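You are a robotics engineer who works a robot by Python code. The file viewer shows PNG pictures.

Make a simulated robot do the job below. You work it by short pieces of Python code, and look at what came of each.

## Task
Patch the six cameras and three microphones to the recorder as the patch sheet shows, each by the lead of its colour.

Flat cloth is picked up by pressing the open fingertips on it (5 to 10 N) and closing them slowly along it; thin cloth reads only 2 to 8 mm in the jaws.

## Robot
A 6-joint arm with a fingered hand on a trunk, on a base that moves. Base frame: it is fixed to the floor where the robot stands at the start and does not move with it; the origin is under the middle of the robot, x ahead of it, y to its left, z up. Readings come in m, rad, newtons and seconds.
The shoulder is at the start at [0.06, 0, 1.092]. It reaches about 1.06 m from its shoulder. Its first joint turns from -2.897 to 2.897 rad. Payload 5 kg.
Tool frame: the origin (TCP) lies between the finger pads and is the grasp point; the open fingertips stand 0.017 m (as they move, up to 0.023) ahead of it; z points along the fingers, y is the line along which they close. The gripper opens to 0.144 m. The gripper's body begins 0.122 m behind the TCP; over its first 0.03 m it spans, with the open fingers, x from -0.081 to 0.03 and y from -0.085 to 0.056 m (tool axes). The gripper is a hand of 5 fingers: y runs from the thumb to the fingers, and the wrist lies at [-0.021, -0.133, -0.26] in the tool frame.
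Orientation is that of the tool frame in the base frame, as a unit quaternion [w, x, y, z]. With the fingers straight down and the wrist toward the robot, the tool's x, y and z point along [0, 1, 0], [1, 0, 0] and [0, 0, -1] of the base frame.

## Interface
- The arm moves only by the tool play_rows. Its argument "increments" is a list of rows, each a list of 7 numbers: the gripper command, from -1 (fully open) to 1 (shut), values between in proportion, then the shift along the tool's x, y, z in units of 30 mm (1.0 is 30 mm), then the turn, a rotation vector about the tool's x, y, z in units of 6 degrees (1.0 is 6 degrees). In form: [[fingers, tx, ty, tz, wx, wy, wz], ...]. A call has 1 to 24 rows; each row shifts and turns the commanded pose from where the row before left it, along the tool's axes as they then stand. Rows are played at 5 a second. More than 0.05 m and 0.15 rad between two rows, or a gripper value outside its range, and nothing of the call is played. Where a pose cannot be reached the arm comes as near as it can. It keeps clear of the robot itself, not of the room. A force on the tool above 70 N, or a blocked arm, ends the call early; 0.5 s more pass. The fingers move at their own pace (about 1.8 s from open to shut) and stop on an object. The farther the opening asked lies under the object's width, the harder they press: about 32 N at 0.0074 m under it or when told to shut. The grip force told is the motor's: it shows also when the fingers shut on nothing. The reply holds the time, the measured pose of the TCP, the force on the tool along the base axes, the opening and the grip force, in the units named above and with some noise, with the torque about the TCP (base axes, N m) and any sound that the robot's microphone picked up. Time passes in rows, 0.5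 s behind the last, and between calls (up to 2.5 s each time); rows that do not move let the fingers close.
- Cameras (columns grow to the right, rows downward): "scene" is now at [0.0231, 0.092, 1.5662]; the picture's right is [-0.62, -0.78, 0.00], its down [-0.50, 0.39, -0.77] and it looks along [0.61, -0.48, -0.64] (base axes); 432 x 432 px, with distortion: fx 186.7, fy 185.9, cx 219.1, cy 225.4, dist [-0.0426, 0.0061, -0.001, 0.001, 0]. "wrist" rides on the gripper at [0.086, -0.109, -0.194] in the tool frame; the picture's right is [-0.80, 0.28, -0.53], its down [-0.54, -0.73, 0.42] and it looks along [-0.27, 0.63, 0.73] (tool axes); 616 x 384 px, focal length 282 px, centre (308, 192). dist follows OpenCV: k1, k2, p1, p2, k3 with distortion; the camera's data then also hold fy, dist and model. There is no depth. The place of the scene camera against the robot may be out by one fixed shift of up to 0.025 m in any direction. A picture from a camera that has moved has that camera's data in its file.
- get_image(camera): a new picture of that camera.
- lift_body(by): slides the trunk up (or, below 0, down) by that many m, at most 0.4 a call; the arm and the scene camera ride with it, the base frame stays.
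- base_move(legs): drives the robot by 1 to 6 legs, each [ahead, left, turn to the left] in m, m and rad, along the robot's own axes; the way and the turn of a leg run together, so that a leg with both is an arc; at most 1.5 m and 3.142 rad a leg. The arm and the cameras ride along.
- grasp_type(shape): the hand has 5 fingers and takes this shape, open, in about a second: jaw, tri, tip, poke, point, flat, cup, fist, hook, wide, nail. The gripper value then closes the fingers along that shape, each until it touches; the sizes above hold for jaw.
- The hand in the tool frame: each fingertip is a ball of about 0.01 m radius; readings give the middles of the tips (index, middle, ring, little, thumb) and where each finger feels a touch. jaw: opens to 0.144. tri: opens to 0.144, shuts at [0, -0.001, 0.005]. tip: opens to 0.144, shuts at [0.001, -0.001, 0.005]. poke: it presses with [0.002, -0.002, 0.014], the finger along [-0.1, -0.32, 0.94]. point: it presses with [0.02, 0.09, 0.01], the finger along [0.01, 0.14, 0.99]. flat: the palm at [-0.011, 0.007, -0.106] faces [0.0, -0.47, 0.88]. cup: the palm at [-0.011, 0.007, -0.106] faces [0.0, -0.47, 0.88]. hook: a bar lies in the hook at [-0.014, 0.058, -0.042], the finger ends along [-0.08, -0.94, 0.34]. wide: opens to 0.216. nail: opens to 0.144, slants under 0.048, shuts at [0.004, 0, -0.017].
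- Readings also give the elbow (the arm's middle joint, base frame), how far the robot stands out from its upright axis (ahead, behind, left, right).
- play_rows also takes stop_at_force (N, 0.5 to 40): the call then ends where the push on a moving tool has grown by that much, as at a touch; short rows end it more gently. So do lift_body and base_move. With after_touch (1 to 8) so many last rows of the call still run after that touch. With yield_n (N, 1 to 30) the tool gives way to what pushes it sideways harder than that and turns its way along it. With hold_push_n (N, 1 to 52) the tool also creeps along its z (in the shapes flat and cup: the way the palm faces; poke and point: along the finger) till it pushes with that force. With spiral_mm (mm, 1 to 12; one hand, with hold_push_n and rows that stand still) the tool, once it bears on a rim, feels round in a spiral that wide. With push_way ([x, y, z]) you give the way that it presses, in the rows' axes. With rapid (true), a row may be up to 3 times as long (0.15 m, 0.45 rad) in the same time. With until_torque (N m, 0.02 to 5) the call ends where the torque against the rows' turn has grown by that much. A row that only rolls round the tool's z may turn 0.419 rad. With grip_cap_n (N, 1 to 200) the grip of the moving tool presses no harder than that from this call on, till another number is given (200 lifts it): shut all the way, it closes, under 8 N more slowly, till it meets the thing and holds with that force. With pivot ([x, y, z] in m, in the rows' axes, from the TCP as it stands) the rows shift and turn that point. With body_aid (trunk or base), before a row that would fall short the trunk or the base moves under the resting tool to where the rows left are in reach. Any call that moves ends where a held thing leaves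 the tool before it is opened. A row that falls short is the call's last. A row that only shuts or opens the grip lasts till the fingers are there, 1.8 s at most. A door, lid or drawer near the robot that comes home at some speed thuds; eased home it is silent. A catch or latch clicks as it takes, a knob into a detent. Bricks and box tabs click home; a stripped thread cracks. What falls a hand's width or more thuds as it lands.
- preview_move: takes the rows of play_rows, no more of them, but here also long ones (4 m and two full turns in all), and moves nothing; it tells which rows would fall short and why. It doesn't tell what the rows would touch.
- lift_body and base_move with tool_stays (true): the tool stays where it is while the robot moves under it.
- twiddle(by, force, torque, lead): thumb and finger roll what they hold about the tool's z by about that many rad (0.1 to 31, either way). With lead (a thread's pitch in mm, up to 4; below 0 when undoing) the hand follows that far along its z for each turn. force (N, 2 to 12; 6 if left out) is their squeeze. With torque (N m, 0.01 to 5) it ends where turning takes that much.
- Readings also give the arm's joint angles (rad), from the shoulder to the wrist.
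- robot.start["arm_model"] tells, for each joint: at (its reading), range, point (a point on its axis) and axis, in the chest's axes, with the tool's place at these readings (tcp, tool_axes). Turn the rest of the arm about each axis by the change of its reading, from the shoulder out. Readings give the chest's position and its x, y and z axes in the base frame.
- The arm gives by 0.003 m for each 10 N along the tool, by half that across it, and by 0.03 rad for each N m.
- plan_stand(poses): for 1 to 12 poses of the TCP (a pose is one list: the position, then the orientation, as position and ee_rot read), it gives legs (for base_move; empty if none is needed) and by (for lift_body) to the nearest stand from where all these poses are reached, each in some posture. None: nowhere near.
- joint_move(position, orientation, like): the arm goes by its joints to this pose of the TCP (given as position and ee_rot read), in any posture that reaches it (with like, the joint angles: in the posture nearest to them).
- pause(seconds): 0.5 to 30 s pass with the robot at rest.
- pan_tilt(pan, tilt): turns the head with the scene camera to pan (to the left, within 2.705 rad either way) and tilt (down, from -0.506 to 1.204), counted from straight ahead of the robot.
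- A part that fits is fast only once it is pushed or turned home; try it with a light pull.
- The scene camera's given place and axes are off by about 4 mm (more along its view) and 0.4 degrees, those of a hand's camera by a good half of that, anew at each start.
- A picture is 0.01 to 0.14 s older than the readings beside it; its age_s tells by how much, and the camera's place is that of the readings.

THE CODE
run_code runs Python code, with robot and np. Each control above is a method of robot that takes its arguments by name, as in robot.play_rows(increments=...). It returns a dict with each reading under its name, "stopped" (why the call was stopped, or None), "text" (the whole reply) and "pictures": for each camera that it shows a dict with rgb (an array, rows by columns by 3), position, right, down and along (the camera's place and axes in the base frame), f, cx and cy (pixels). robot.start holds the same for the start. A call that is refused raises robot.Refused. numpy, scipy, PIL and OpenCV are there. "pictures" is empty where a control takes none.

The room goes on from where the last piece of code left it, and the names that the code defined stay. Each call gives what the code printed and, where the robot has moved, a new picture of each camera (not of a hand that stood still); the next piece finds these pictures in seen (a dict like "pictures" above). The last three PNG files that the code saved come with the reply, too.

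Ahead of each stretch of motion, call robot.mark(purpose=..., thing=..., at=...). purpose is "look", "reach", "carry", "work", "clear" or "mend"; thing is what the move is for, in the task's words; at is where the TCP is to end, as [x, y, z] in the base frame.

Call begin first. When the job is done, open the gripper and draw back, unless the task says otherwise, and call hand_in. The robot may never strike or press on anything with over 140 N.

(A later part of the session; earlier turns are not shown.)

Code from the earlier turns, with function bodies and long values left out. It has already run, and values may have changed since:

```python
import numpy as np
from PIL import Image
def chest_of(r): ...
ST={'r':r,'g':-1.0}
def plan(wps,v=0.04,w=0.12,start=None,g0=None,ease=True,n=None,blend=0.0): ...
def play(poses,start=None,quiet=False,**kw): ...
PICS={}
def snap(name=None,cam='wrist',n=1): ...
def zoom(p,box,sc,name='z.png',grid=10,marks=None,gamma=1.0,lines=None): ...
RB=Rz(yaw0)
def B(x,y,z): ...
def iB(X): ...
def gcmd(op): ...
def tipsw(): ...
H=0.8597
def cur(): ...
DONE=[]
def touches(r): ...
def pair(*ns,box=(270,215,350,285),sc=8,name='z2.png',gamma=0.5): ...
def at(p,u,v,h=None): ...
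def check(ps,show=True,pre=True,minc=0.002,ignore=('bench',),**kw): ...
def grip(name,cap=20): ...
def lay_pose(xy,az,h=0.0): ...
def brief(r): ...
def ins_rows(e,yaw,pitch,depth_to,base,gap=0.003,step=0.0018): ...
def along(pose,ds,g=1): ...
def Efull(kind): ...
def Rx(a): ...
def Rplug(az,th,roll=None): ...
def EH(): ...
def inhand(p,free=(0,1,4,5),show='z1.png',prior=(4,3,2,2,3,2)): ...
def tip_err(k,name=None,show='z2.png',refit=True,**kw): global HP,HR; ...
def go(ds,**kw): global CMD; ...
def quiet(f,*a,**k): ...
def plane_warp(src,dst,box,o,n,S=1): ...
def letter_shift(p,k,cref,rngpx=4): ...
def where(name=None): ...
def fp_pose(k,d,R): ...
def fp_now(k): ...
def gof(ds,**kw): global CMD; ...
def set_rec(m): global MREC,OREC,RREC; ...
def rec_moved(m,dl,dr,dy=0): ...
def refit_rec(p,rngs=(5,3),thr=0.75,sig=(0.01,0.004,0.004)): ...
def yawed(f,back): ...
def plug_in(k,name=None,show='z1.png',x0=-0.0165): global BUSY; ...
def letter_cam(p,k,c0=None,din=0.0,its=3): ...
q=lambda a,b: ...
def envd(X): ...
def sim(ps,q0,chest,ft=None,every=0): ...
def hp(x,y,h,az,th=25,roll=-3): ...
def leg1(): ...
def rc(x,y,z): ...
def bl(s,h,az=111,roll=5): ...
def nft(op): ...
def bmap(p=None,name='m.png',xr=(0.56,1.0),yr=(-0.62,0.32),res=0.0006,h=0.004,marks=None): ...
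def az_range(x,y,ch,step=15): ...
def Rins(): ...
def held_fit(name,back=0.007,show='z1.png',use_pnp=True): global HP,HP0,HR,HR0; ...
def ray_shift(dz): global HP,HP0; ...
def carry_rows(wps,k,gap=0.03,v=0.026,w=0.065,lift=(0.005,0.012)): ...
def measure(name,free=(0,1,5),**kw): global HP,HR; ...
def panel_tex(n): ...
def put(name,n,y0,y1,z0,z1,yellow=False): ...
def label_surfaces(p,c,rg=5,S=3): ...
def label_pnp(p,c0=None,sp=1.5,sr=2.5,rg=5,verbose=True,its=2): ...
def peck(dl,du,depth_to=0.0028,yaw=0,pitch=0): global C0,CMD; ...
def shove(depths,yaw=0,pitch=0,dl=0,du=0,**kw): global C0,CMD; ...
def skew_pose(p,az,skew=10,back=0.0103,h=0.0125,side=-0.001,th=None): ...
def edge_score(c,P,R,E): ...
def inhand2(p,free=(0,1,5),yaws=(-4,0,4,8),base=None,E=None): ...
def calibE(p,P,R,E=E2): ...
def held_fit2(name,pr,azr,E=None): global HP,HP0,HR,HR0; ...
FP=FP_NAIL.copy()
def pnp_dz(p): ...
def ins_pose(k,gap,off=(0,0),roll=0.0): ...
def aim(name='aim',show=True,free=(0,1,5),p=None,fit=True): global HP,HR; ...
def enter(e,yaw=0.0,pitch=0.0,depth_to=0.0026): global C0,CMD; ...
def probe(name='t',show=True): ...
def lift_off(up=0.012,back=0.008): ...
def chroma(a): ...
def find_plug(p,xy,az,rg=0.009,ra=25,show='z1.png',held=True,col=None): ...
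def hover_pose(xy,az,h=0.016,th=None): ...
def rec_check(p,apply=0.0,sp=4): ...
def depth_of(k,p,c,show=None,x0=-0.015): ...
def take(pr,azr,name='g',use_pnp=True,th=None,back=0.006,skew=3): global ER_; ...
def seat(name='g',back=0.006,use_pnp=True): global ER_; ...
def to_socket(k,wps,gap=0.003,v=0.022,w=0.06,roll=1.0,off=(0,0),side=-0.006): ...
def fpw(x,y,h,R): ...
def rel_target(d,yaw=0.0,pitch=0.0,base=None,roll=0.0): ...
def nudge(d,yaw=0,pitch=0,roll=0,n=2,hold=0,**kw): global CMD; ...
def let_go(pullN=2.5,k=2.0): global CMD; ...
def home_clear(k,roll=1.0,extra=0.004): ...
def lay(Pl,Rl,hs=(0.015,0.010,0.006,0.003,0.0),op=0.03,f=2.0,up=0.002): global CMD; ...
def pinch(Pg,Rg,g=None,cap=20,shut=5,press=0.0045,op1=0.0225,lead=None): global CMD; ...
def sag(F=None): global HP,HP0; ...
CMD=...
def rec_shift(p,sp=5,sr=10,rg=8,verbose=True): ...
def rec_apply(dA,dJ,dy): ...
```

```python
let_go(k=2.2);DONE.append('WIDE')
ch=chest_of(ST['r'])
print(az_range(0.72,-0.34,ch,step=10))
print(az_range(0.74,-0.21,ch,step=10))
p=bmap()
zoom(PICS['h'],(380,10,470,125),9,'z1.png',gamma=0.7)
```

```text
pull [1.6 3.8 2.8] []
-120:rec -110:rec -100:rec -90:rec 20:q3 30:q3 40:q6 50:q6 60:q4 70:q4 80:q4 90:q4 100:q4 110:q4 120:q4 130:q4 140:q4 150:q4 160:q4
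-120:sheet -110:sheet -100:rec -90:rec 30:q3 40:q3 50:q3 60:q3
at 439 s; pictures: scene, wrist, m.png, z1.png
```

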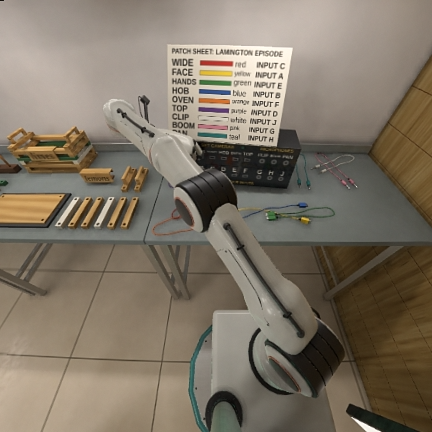

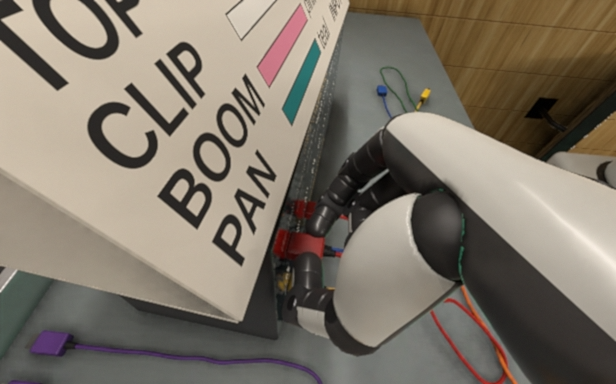

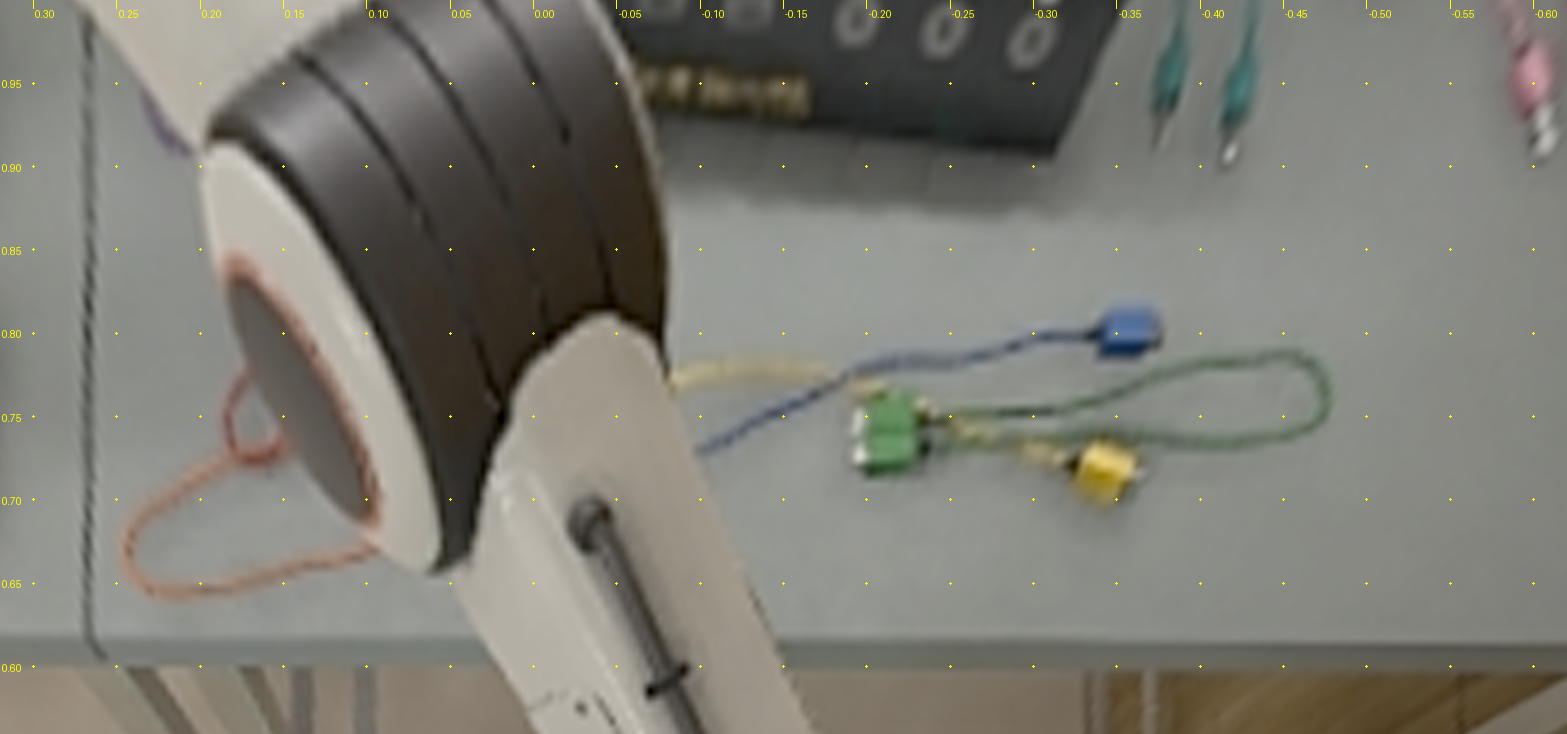

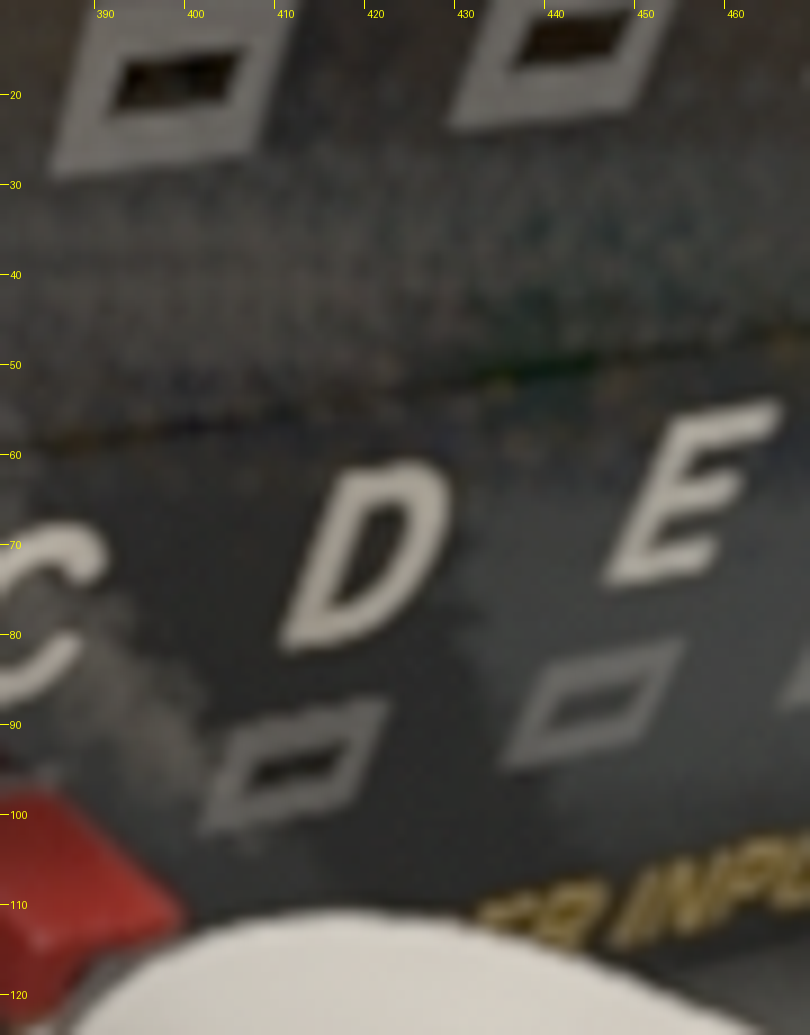

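```python
KK='FACE';WHAT='yellow lead to camera FACE'
g=gcmd(0.034)
Ph,Rh=hp(0.715,-0.335,0.06,-78,25,0)
ps=lift_off(up=0.010,back=0.012)
P1,R1=hp(0.87,0.09,0.15,-12,28,0);P2,R2=hp(0.76,-0.10,0.13,-40,25,0)
ps+=plan([(P1,R1,g),(P2,R2,g),(Ph,Rh,g)],v=0.034,w=0.1,start=ps[-1][:2],g0=ps[-1][2],blend=1.5)
if check(ps):
    robot.mark(purpose='clear',thing='red lead in WIDE',at=ps[3][0].tolist())
    r=play(ps[:4],start=CMD,grip_cap_n=20,quiet=True);CMD=ps[3][:2]
    robot.mark(purpose='reach',thing=WHAT,at=Ph.tolist())
    r=play(ps[4:],start=CMD);CMD=ps[-1][:2]
    p=snap('h',n=6);Image.fromarray(p['rgb']).resize((1232,768),Image.BICUBIC).save('w.png')
    zoom(p,(240,200,380,384),5,'z1.png',gamma=0.7)
    bmap()
```

```text
22 rows; ikerr 0.0 max dq 0.18 end q [ 0.03  0.37  1.72 -1.16  2.03  2.49] {'bench': (0.049, 21), 'rec': (0.007, 0), 'sheet': (0.018, 0)}
t:444.4 | position:[0.5823, -0.5353, 0.9006] | ft_force:[-0.4, 0.4, -0.2] | ft_torque:[-0.02, 0.01, -0.01] | opening:0.032 | finger_force:0.1 | joint angles:[0.026, 0.374, 0.0, 1.719, -1.159, 2.028, 2.492] | stopped:  | []
at 444 s; pictures: scene, wrist, w.png, z1.png, m.png
```

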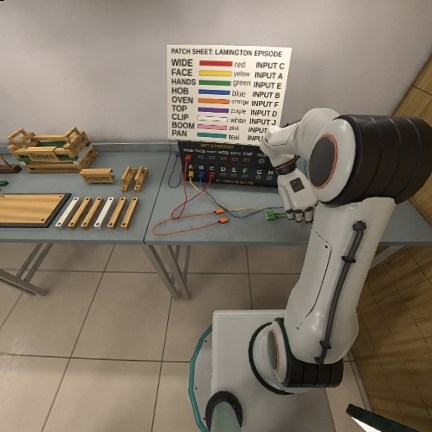

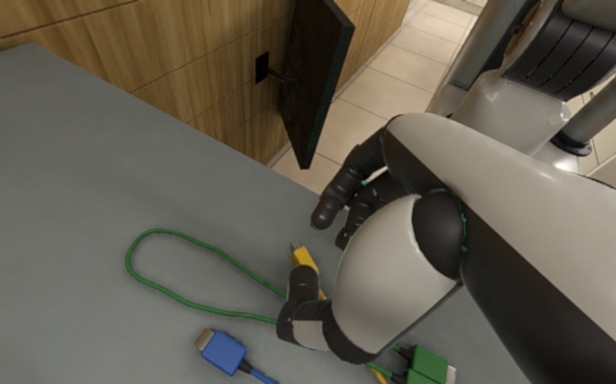

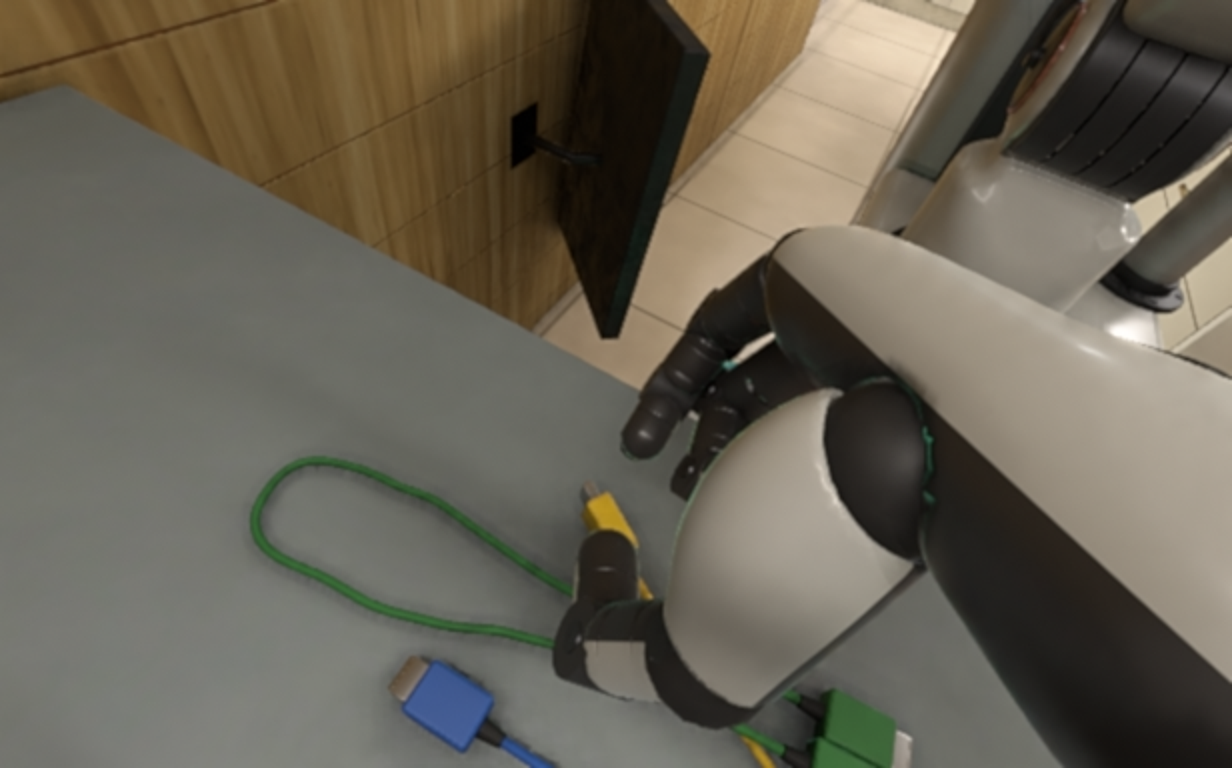

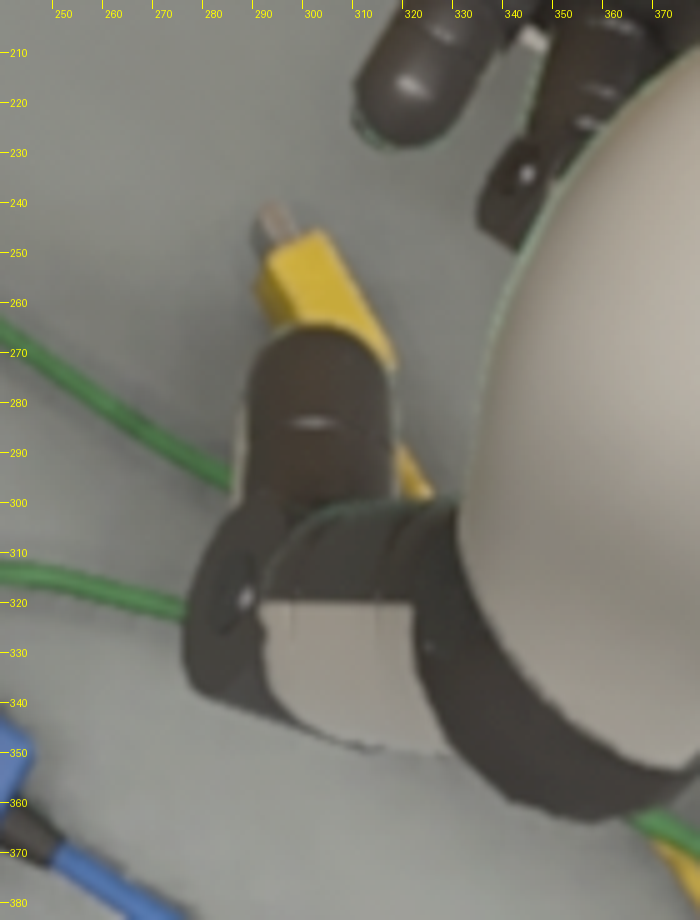

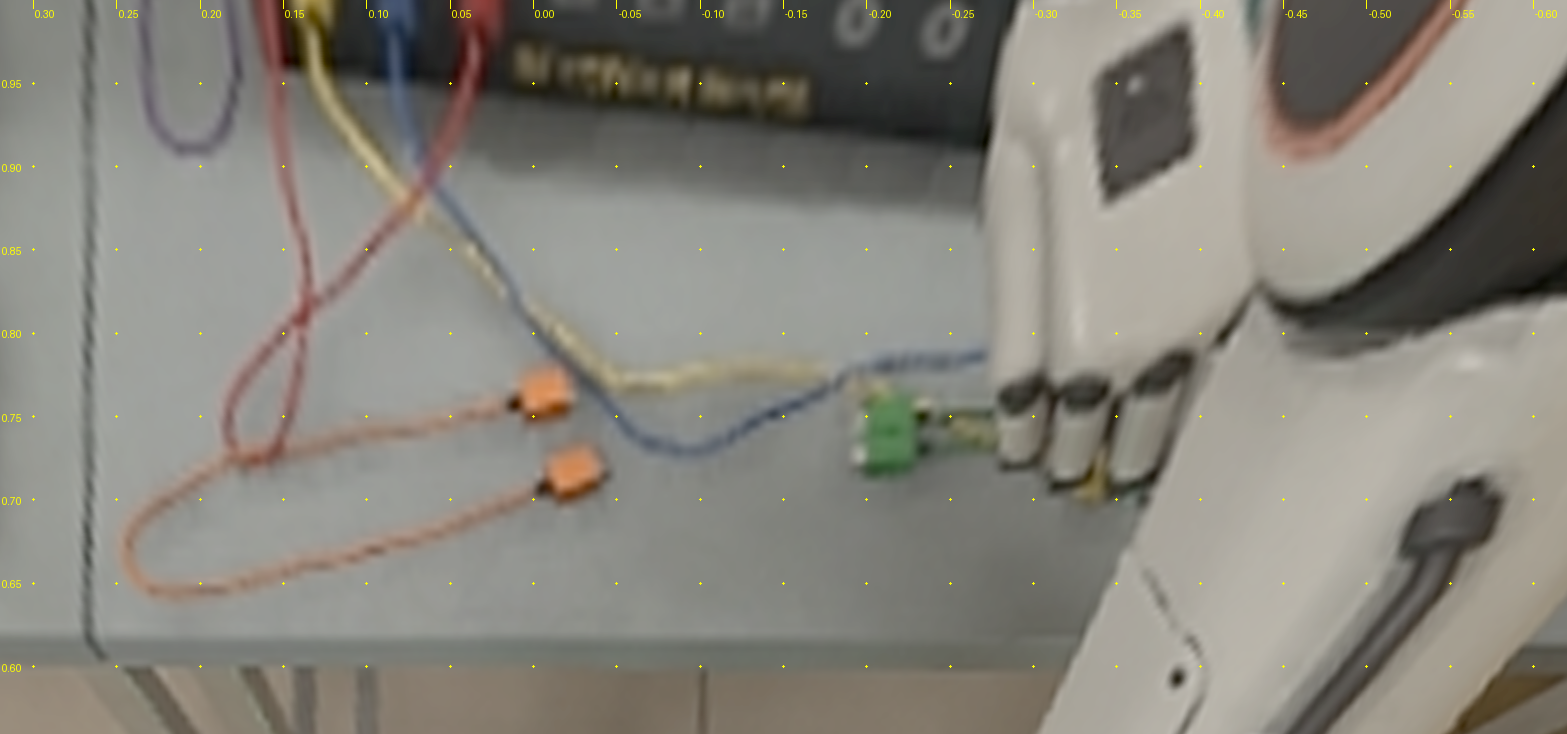

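```python
g=gcmd(0.05)
for th_ in (25,18,32):
    wp=[(*hp(0.75,-0.27,0.09,-35,25,0),g),(*hp(0.80,-0.19,0.09,35,th_,0),g),(*hp(0.77,-0.20,0.07,75,th_,0),g),(*hp(0.738,-0.215,0.04,90,22,-2),g)]
    ps=plan(wp,v=0.03,w=0.135,start=CMD,blend=1.5);print(th_);sim(ps,ST['r']['joint angles'],chest_of(ST['r']),every=4)
```

```text
25
24 rows err 0.0 dq 0.72 margin [2.41 1.25 0.21 1.62 0.83 0.51] end [ 0.45 -0.08  2.33  0.89  0.76 -1.35] {'bench': (0.029, 23)}
[[ 0.03  0.37  1.72 -1.16  2.03  2.49]
 [-0.11  0.23  1.87 -1.21  1.82  2.39]
 [-0.21  0.04  2.06 -1.24  1.49  2.25]
 [-0.19 -0.12  2.24 -1.21  1.04  2.08]
 [-0.03 -0.2   2.32 -0.94  0.5   1.63]
 [ 0.26 -0.18  2.34  0.69  0.4  -0.47]
 [ 0.45 -0.08  2.33  0.89  0.76 -1.35]]
18
24 rows err 0.0 dq 0.54 margin [2.41 1.27 0.23 1.62 0.83 0.51] end [ 0.45 -0.08  2.33  0.89  0.76 -1.35] {'bench': (0.029, 23)}
[[ 0.03  0.37  1.72 -1.16  2.03  2.49]
 [-0.11  0.23  1.87 -1.21  1.82  2.39]
 [-0.21  0.06  2.05 -1.24  1.51  2.22]
 [-0.19 -0.08  2.18 -1.2   1.12  1.97]
 [-0.08 -0.16  2.24 -0.93  0.67  1.49]
 [ 0.18 -0.19  2.31  0.24  0.38 -0.05]
 [ 0.45 -0.08  2.33  0.89  0.76 -1.35]]
32
24 rows err 0.0 dq 1.16 margin [2.41 1.23 0.16 1.62 0.83 0.51] end [ 0.45 -0.08  2.33  0.89  0.76 -1.35] {'bench': (0.029, 23)}
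[[ 0.03  0.37  1.72 -1.16  2.03  2.49]
 [-0.12  0.23  1.87 -1.21  1.82  2.39]
 [-0.21  0.03  2.09 -1.24  1.46  2.28]
 [-0.18 -0.16  2.3  -1.24  0.94  2.19]
 [ 0.03 -0.24  2.4  -0.95  0.29  1.77]
 [ 0.35 -0.15  2.36  1.04  0.54 -0.89]
 [ 0.45 -0.08  2.33  0.89  0.76 -1.35]]
at 444 s; pictures: none, as the robot has not moved
```

```python
wp=[(*hp(0.75,-0.27,0.09,-35,20,0),g),(*hp(0.80,-0.19,0.09,35,8,0),g),(*hp(0.78,-0.19,0.075,78,8,0),g),(*hp(0.738,-0.215,0.04,90,20,-2),g)]
ps=plan(wp,v=0.03,w=0.135,start=CMD,blend=1.5)
if check(ps):
    robot.mark(purpose='reach',thing='green lead, which lies on the yellow one',at=ps[-1][0].tolist())
    r=play(ps,start=CMD);CMD=ps[-1][:2]
    p=snap('h',n=6);Image.fromarray(p['rgb']).resize((1232,768),Image.BICUBIC).save('w.png')
    zoom(p,(240,190,370,320),7,'z1.png',gamma=0.7)
```

```text
25 rows; ikerr 0.0 max dq 0.58 end q [ 0.43 -0.09  2.34  0.88  0.72 -1.31] {'bench': (0.027, 24)}
t:451.1 | position:[0.6445, -0.4216, 0.8802] | ft_force:[-0.5, 0.2, -0.6] | ft_torque:[0.03, 0.0, -0.03] | opening:0.0494 | finger_force:0.0 | joint angles:[0.436, -0.086, 0.0, 2.337, 0.888, 0.723, -1.33] | stopped:  | []
at 451 s; pictures: scene, wrist, w.png, z1.png
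```

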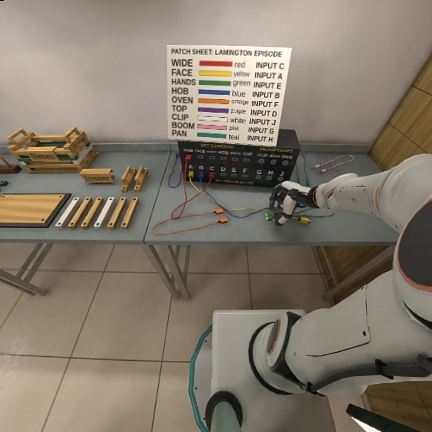

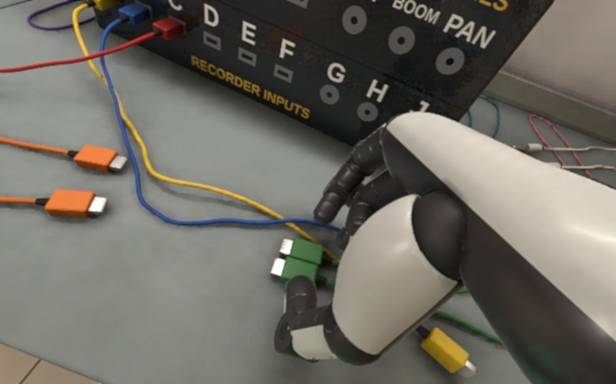

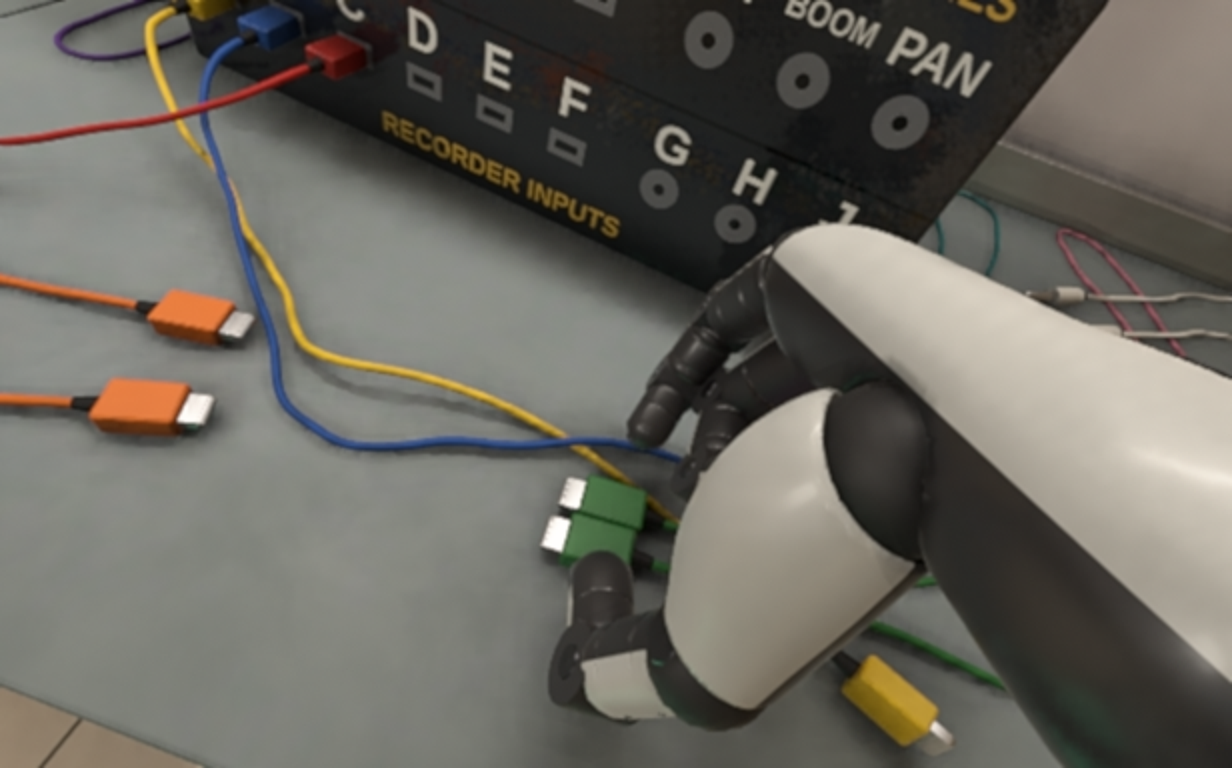

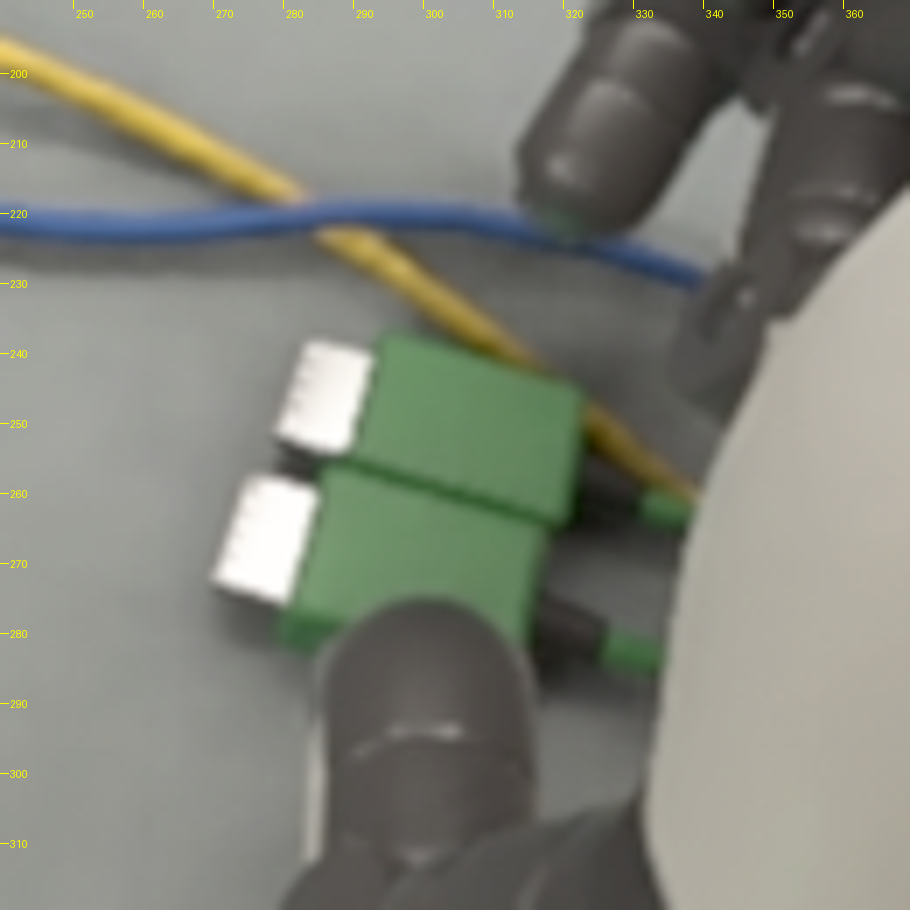

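```python
xy=at(p,305,250)[:2];pr,azr=find_plug(p,xy,np.radians(90),rg=0.003,ra=10,held=True)
l=np.array([-np.sin(azr),np.cos(azr),0]);pc=pr+l*0.010
ROLL=np.radians(-3)
Pg,Rg=skew_pose(pc,azr,skew=0,back=0.001,h=0.0135,th=20,side=0.0)
robot.mark(purpose='reach',thing='both green plugs',at=Pg.tolist())
ok=pinch(Pg,Rg,g=gcmd(0.046),cap=8,press=0.004,op1=0.043,shut=4)
p=snap('g',n=3);zoom(p,(255,175,365,305),7,'z2.png',gamma=0.7)
```

```text
coarse 0.91 [ 0.7466 -0.2131] 95
plug [ 0.7468 -0.2123  0.8657] 93.7 {0: -0.06, 1: 0.01, 2: 0.06, 3: 1.01, 4: -0.2, 5: 0.04}
t:453.2 | position:[0.643, -0.4186, 0.8566] | ft_force:[-0.3, -0.5, 3.0] | ft_torque:[-0.02, 0.08, 0.0] | opening:0.0423 | finger_force:0.0 | joint angles:[0.452, -0.019, 0.0, 2.344, 0.976, 0.747, -1.517] | stopped: stopped in row 7: the force on the tool changed by as much as was aske | ['touch: [-, -, -, -, [-0.0037, -0.0371, -0.0064]]']
touch world [None, None, None, None, [0.7011, -0.218, -0.0004]]
[[ 0.7693 -0.2111  0.0141]
 [ 0.705  -0.216   0.0136]]
at 453 s; pictures: scene, wrist, z1.png, z2.png
```

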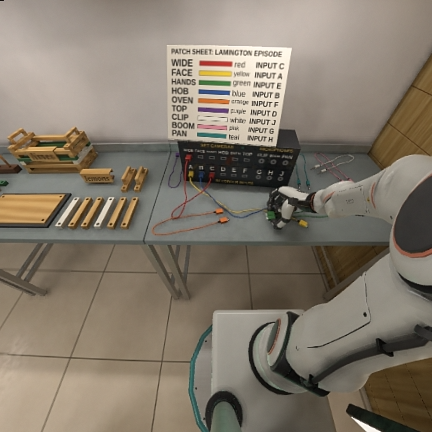

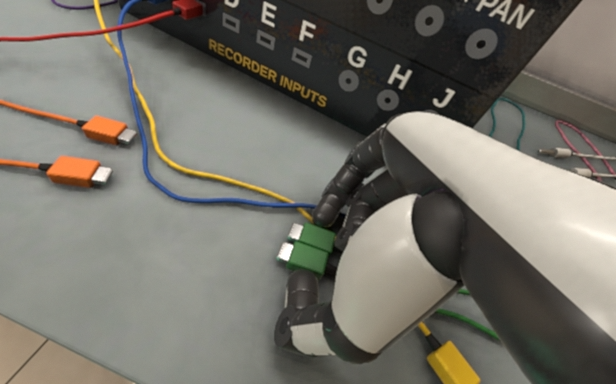

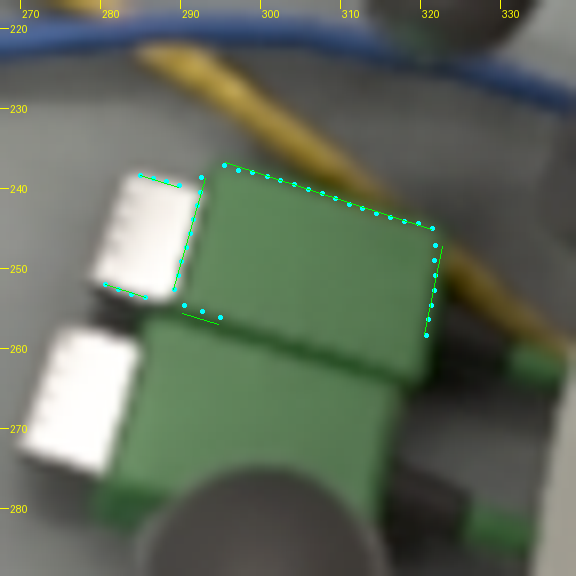

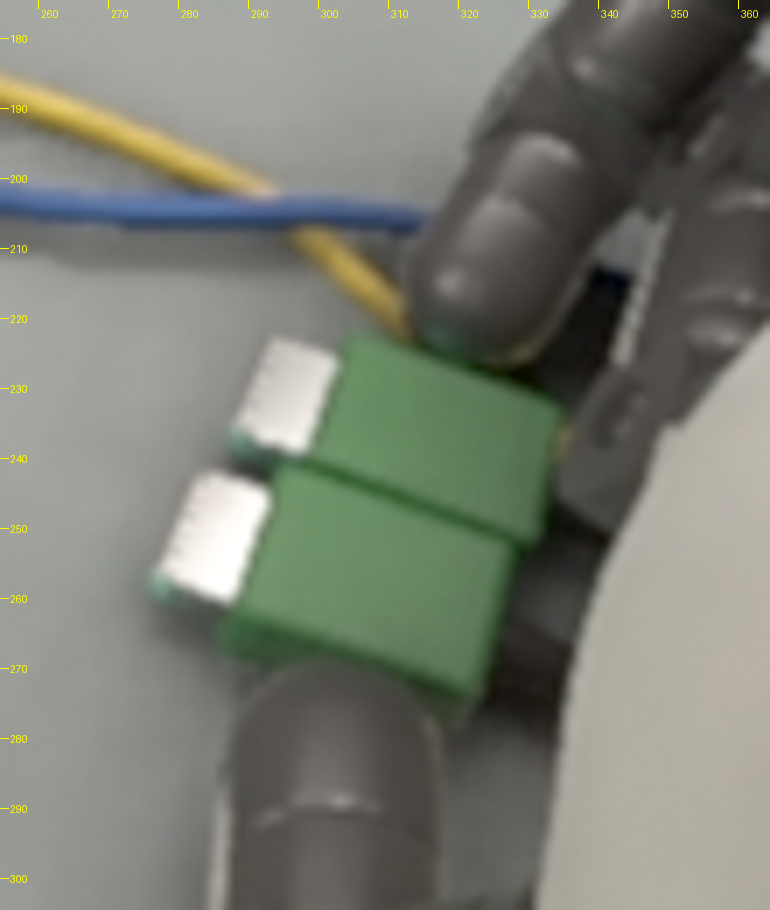

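```python
CMD=(np.r_[Pg[:2],ST['r']['position'][2]-0.0015],Rg)
P0=cur()
r=play([(CMD[0],Rg,ST['g'])]+[(CMD[0],Rg,1)]*4,start=(np.array(ST['r']['position']),Rg),grip_cap_n=8);touches(r)
p=snap('g',n=2)
robot.mark(purpose='carry',thing='green lead off the yellow one',at=(CMD[0]+B(0.11,0,0)).tolist())
ps=[(CMD[0]+[0,0,h],Rg,1) for h in (0.005,0.012)]
r=play(ps,start=CMD);CMD=ps[-1][:2]
p=snap('t',n=2);pair('g','t',box=(255,175,365,305),sc=6,gamma=0.7)
```

```text
t:459.1 | position:[0.6412, -0.421, 0.8546] | ft_force:[0.1, -0.9, 5.0] | mean force:[0.65, 0.25, 4.89] | ft_torque:[-0.01, 0.07, 0.0] | opening:0.0358 | finger_force:8.0 | joint angles:[0.456, -0.017, 0.0, 2.344, 0.979, 0.75, -1.525] | stopped:  | ['touch: [[0.0021, 0.0197, -0.0153], -, -, -, [0.0012, -0.0233, -0.014]]']
touch world [[0.756, -0.2147, 0.011], None, None, None, [0.7133, -0.218, 0.0072]]
t:460.0 | position:[0.6425, -0.4195, 0.8663] | ft_force:[-0.6, -0.6, -0.4] | ft_torque:[-0.03, 0.03, -0.01] | opening:0.0352 | finger_force:8.4 | joint angles:[0.454, -0.04, 0.0, 2.337, 0.939, 0.763, -1.482] | stopped:  | ['touch: [[0.0019, 0.02, -0.0145], -, -, -, [0.0014, -0.0207, -0.017]]']
at 460 s; pictures: scene, wrist, z2.png
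```

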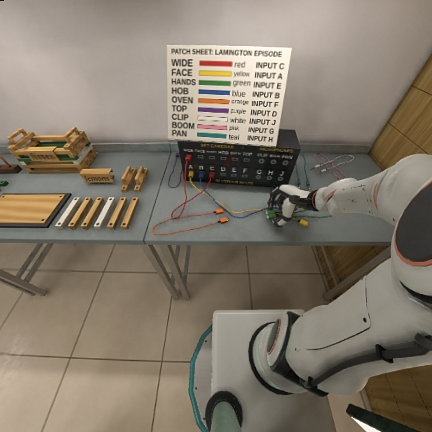

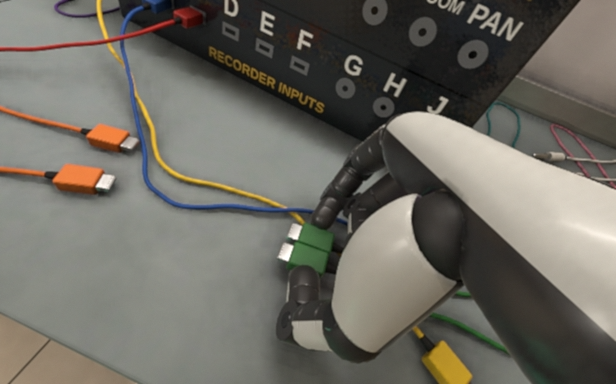

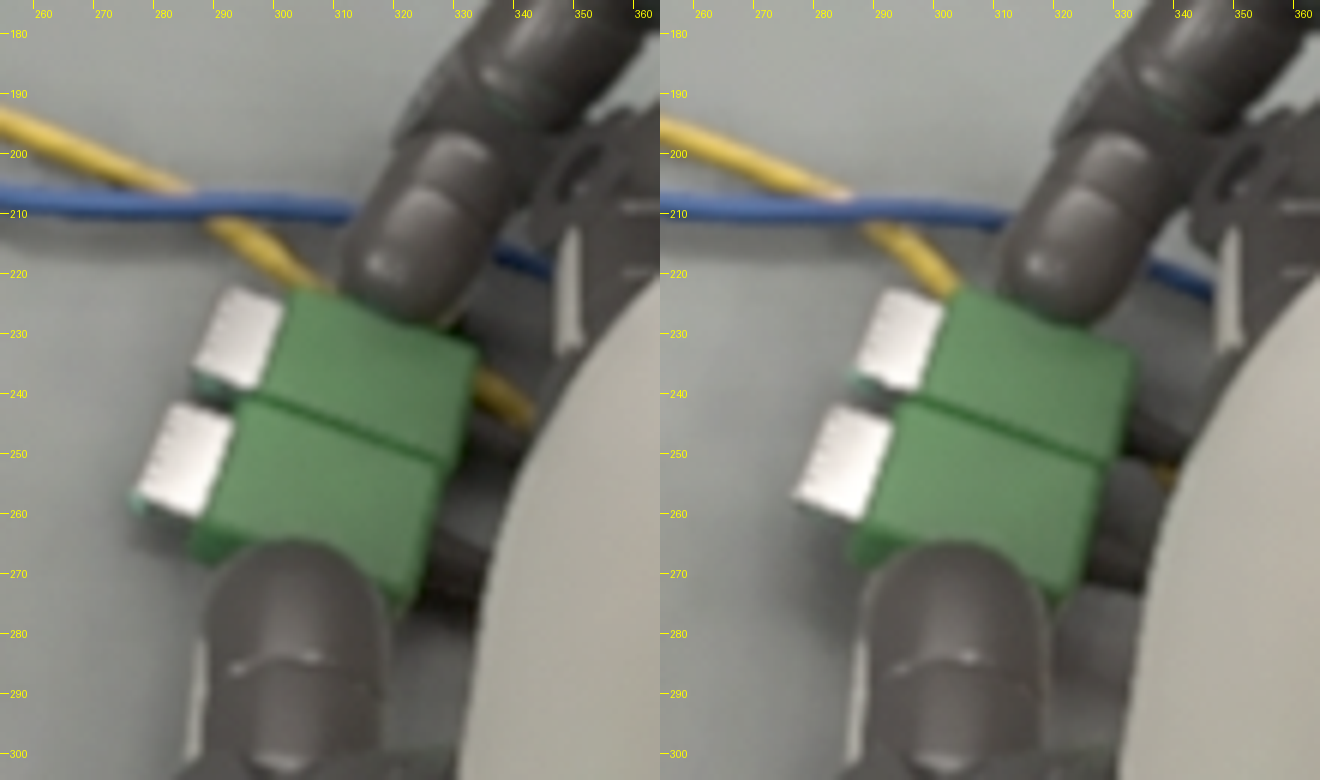

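```python
Pl,Rl=hp(0.826,-0.185,0.0135,88,20,-3)
ps=plan([(CMD[0]+[0,0,0.02],Rg,1),(Pl+[0,0,0.032]+B(-0.012,0,0),Rl,1),(Pl+[0,0,0.012],Rl,1)],v=0.018,w=0.06,start=CMD,blend=1.0)
if check(ps):
    robot.mark(purpose='carry',thing='green lead off the yellow one',at=Pl.tolist())
    r=play(ps,start=CMD);CMD=ps[-1][:2]
    if r['opening']>0.03:
        lay(Pl,Rl,hs=(0.007,0.003,0.001,-0.001),op=0.046,up=0.004)
        g=ST['g'];ps=[(CMD[0]+[0,0,0.010],Rl,g),(CMD[0]+[0,0,0.016],Rl,g)]
        r=play(ps,start=CMD,quiet=True);CMD=ps[-1][:2]
    p=snap('t',n=3);zoom(p,(240,175,370,305),6,'z1.png',gamma=0.7);bmap()
```

```text
9 rows; ikerr 0.0 max dq 0.06 end q [ 0.27  0.1   2.16  1.    0.55 -1.21] {'bench': (0.014, 8), 'rec': (0.029, 8)}
t:464.4 | position:[0.7378, -0.4177, 0.8676] | ft_force:[-0.2, 0.1, 0.3] | ft_torque:[0.0, 0.01, 0.03] | opening:0.0352 | finger_force:8.0 | joint angles:[0.278, 0.11, 0.0, 2.161, 0.997, 0.553, -1.21] | stopped:  | ['touch: [[0.0022, 0.0197, -0.0149], -, -, -, [0.0022, -0.0207, -0.016]]']
laid at h 0.0143 stopped in row 4: th
at 468 s; pictures: scene, wrist, z1.png, m.png
```

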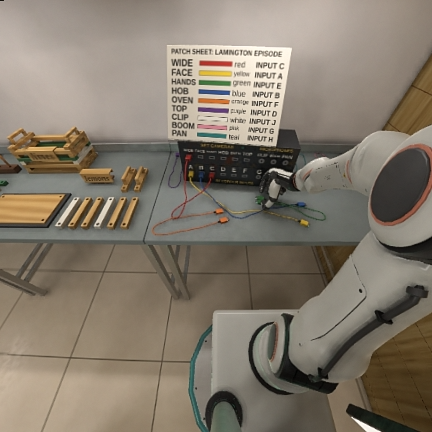

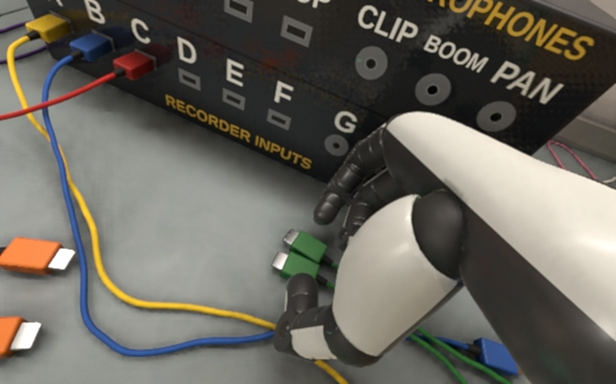

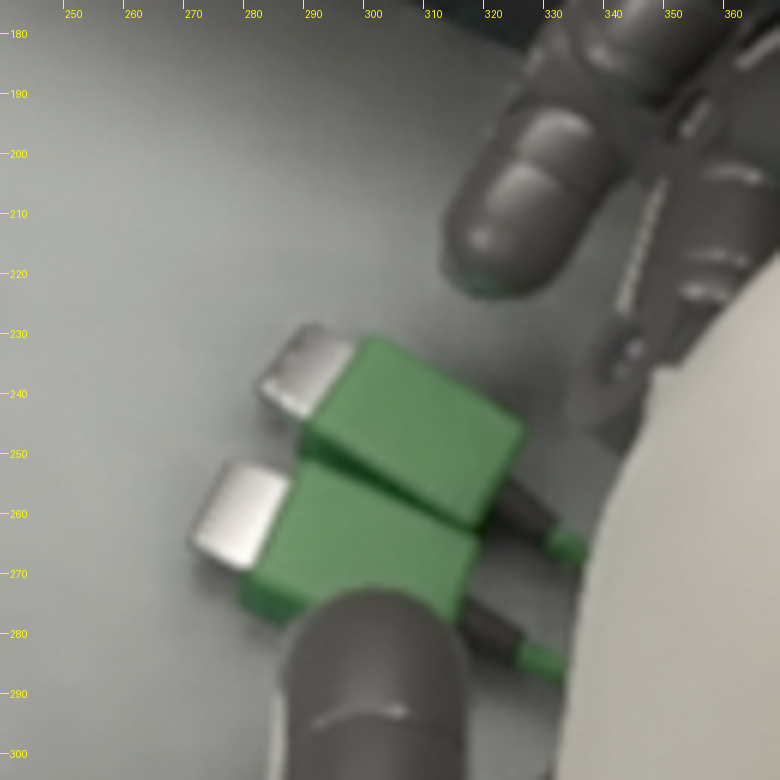

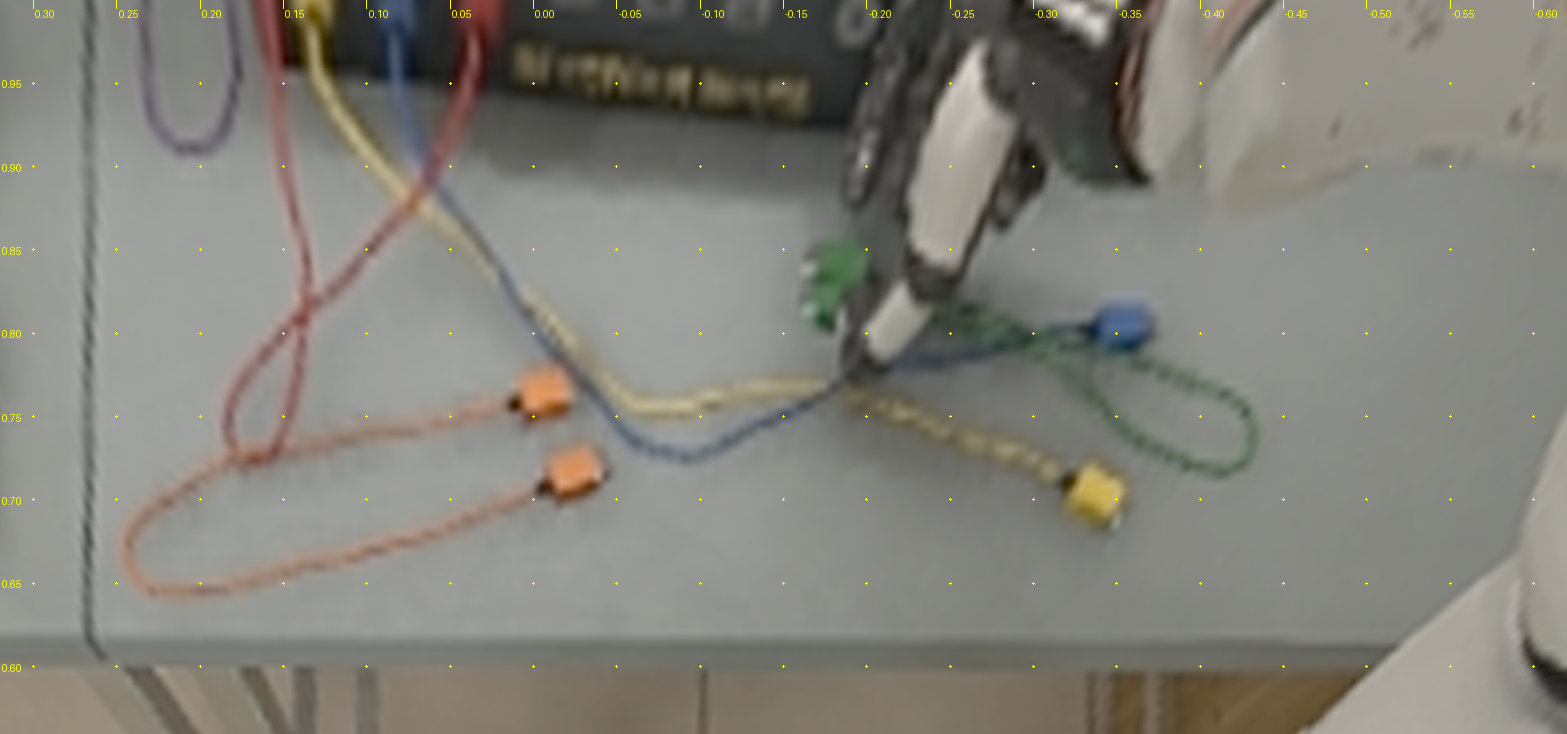

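```python
xy=at(p,309,246)[:2];pr,azr=find_plug(p,xy,np.radians(74),rg=0.003,ra=10,held=True)
ti=np.array(ST['r']['fingertips'][0]);Rd=Rplug(np.radians(84),np.radians(20),np.radians(0));u=np.array([np.cos(azr),np.sin(azr),0])
Pd=B(*(np.r_[pr[:2],H+0.022]+u*0.002))-Rd@ti;g=ST['g']
ps=plan([(Pd+[0,0,0.008],Rd,g)],v=0.008,w=0.05,start=CMD,ease=False)+[(Pd+[0,0,h],Rd,g) for h in (0.004,0.001,-0.001,-0.003,-0.005)]
if check(ps):
    robot.mark(purpose='work',thing='green lead: part its two plugs',at=Pd.tolist())
    r=play(ps,start=CMD,stop_at_force=2.5);touches(r)
    z=np.mean([r['position'][2],cur()[0][2]]);CMD=(np.r_[Pd[:2],z],Rd)
    print(tipsw()-[0,0,H])
    ps=[(CMD[0]-[0,0,0.0015],Rd,g)]+[(CMD[0]-[0,0,0.0015]+RB@u*d,Rd,g) for d in (0.004,0.010,0.016)]
    r=play(ps,start=CMD);CMD=ps[-1][:2];touches(r)
    p=snap('t',n=3);zoom(p,(240,175,370,305),6,'z2.png',gamma=0.7)
```

```text
coarse 0.87 [ 0.8374 -0.1866] 79
plug [ 0.8371 -0.1855  0.8657] 74.5 {0: -0.01, 1: 0.19, 2: -0.59, 3: -0.0, 4: -0.5, 5: 0.12}
8 rows; ikerr 0.0 max dq 0.07 end q [ 0.25  0.05  2.22  0.92  0.49 -1.02] {'bench': (0.007, 7), 'rec': (0.036, 0)}
t:470.4 | position:[0.7184, -0.4069, 0.8665] | ft_force:[-0.4, -1.1, 1.0] | ft_torque:[-0.03, -0.02, -0.01] | opening:0.0444 | finger_force:0.0 | joint angles:[0.253, 0.045, 0.0, 2.215, 0.876, 0.506, -0.995] | stopped: stopped in row 7: the force on the tool changed by as much as was aske | ['touch: [[-0.0043, 0.0261, -0.0054], -, -, -, -]']
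touch world [[0.8319, -0.1849, 0.0104], None, None, None, None]
[[ 0.8382 -0.1812  0.0242]
 [ 0.7702 -0.1752  0.0264]]
t:471.7 | position:[0.7264, -0.3933, 0.8675] | ft_force:[-0.1, -0.5, 1.1] | ft_torque:[-0.05, -0.06, -0.04] | opening:0.0441 | finger_force:0.0 | joint angles:[0.215, 0.049, 0.0, 2.213, 0.876, 0.476, -0.953] | stopped:  | ['touch: [[-0.0032, 0.0262, -0.0062], -, -, -, -]']
touch world [[0.8357, -0.1689, 0.0125], None, None, None, None]
at 472 s; pictures: scene, wrist, z1.png, z2.png
```

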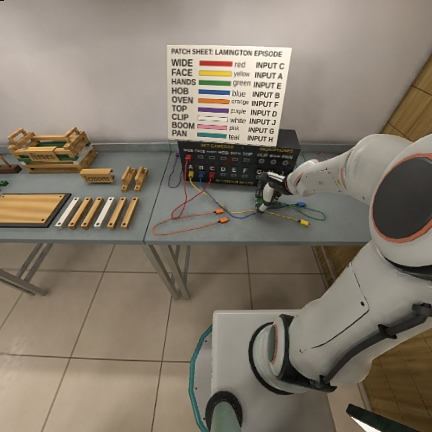

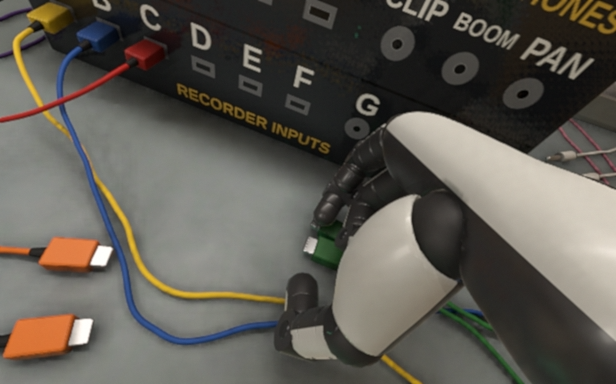

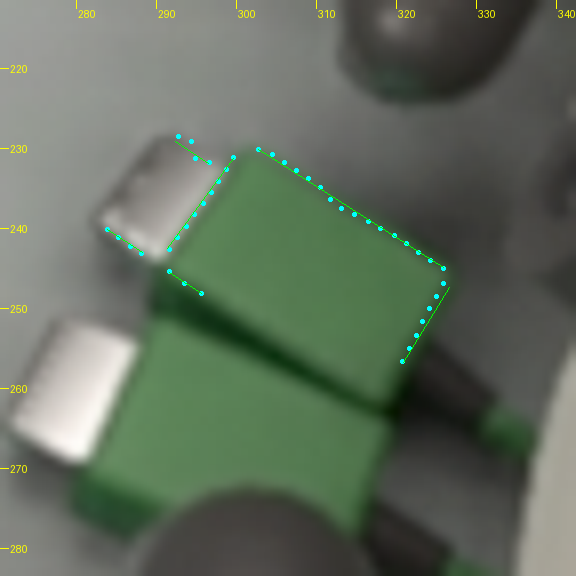

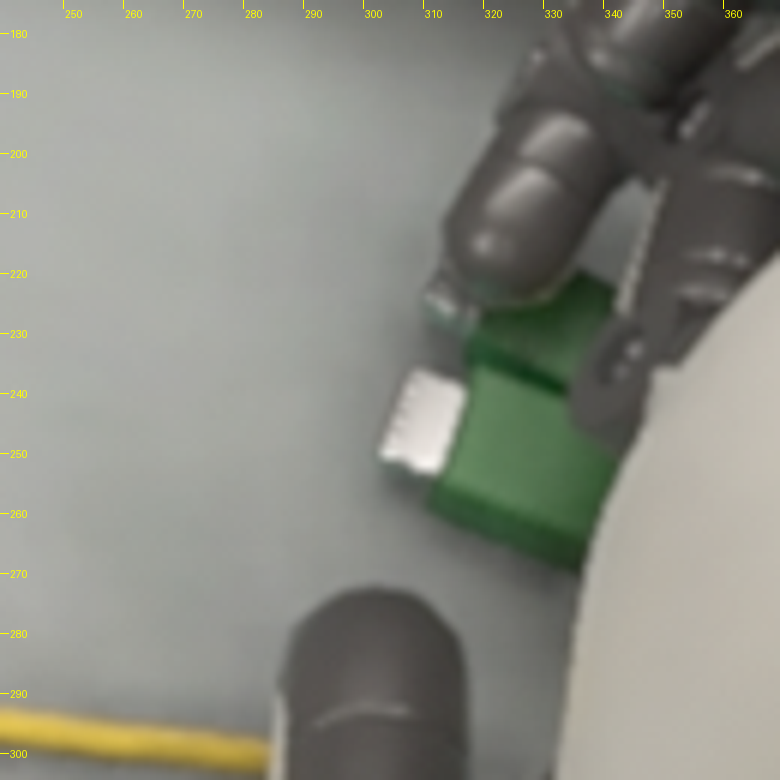

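```python
pF,aF=pr.copy(),azr
pN,aN=find_plug(PICS['t'],at(PICS['t'],328,250)[:2]+[0,0],np.radians(83),rg=0.004,ra=10,held=True)
uN=np.array([np.cos(aN),np.sin(aN),0]);lN=np.array([-uN[1],uN[0],0])
Rd=Rplug(aN-np.radians(2),np.radians(20),np.radians(-6));g=gcmd(0.030)
nail=np.array([-0.004,0.019,-0.0055])
Pd=B(*(np.r_[pN[:2],H+0.012]+uN*0.001-lN*0.0135))-Rd@nail
print(iB(Pd+Rd@FP)-[0,0,H],iB(Pd)-iB(CMD[0]))
```

```text
coarse 0.58 [ 0.8131 -0.1815] 83
plug [ 0.8139 -0.1822  0.8657] 82.2 {0: -0.1, 1: 0.02, 3: 0.26, 4: -0.28, 5: 0.14}
[ 0.80743609 -0.1768971   0.02308999] [ 0.00062634 -0.01322216  0.00028154]
at 472 s; pictures: z1.png
```

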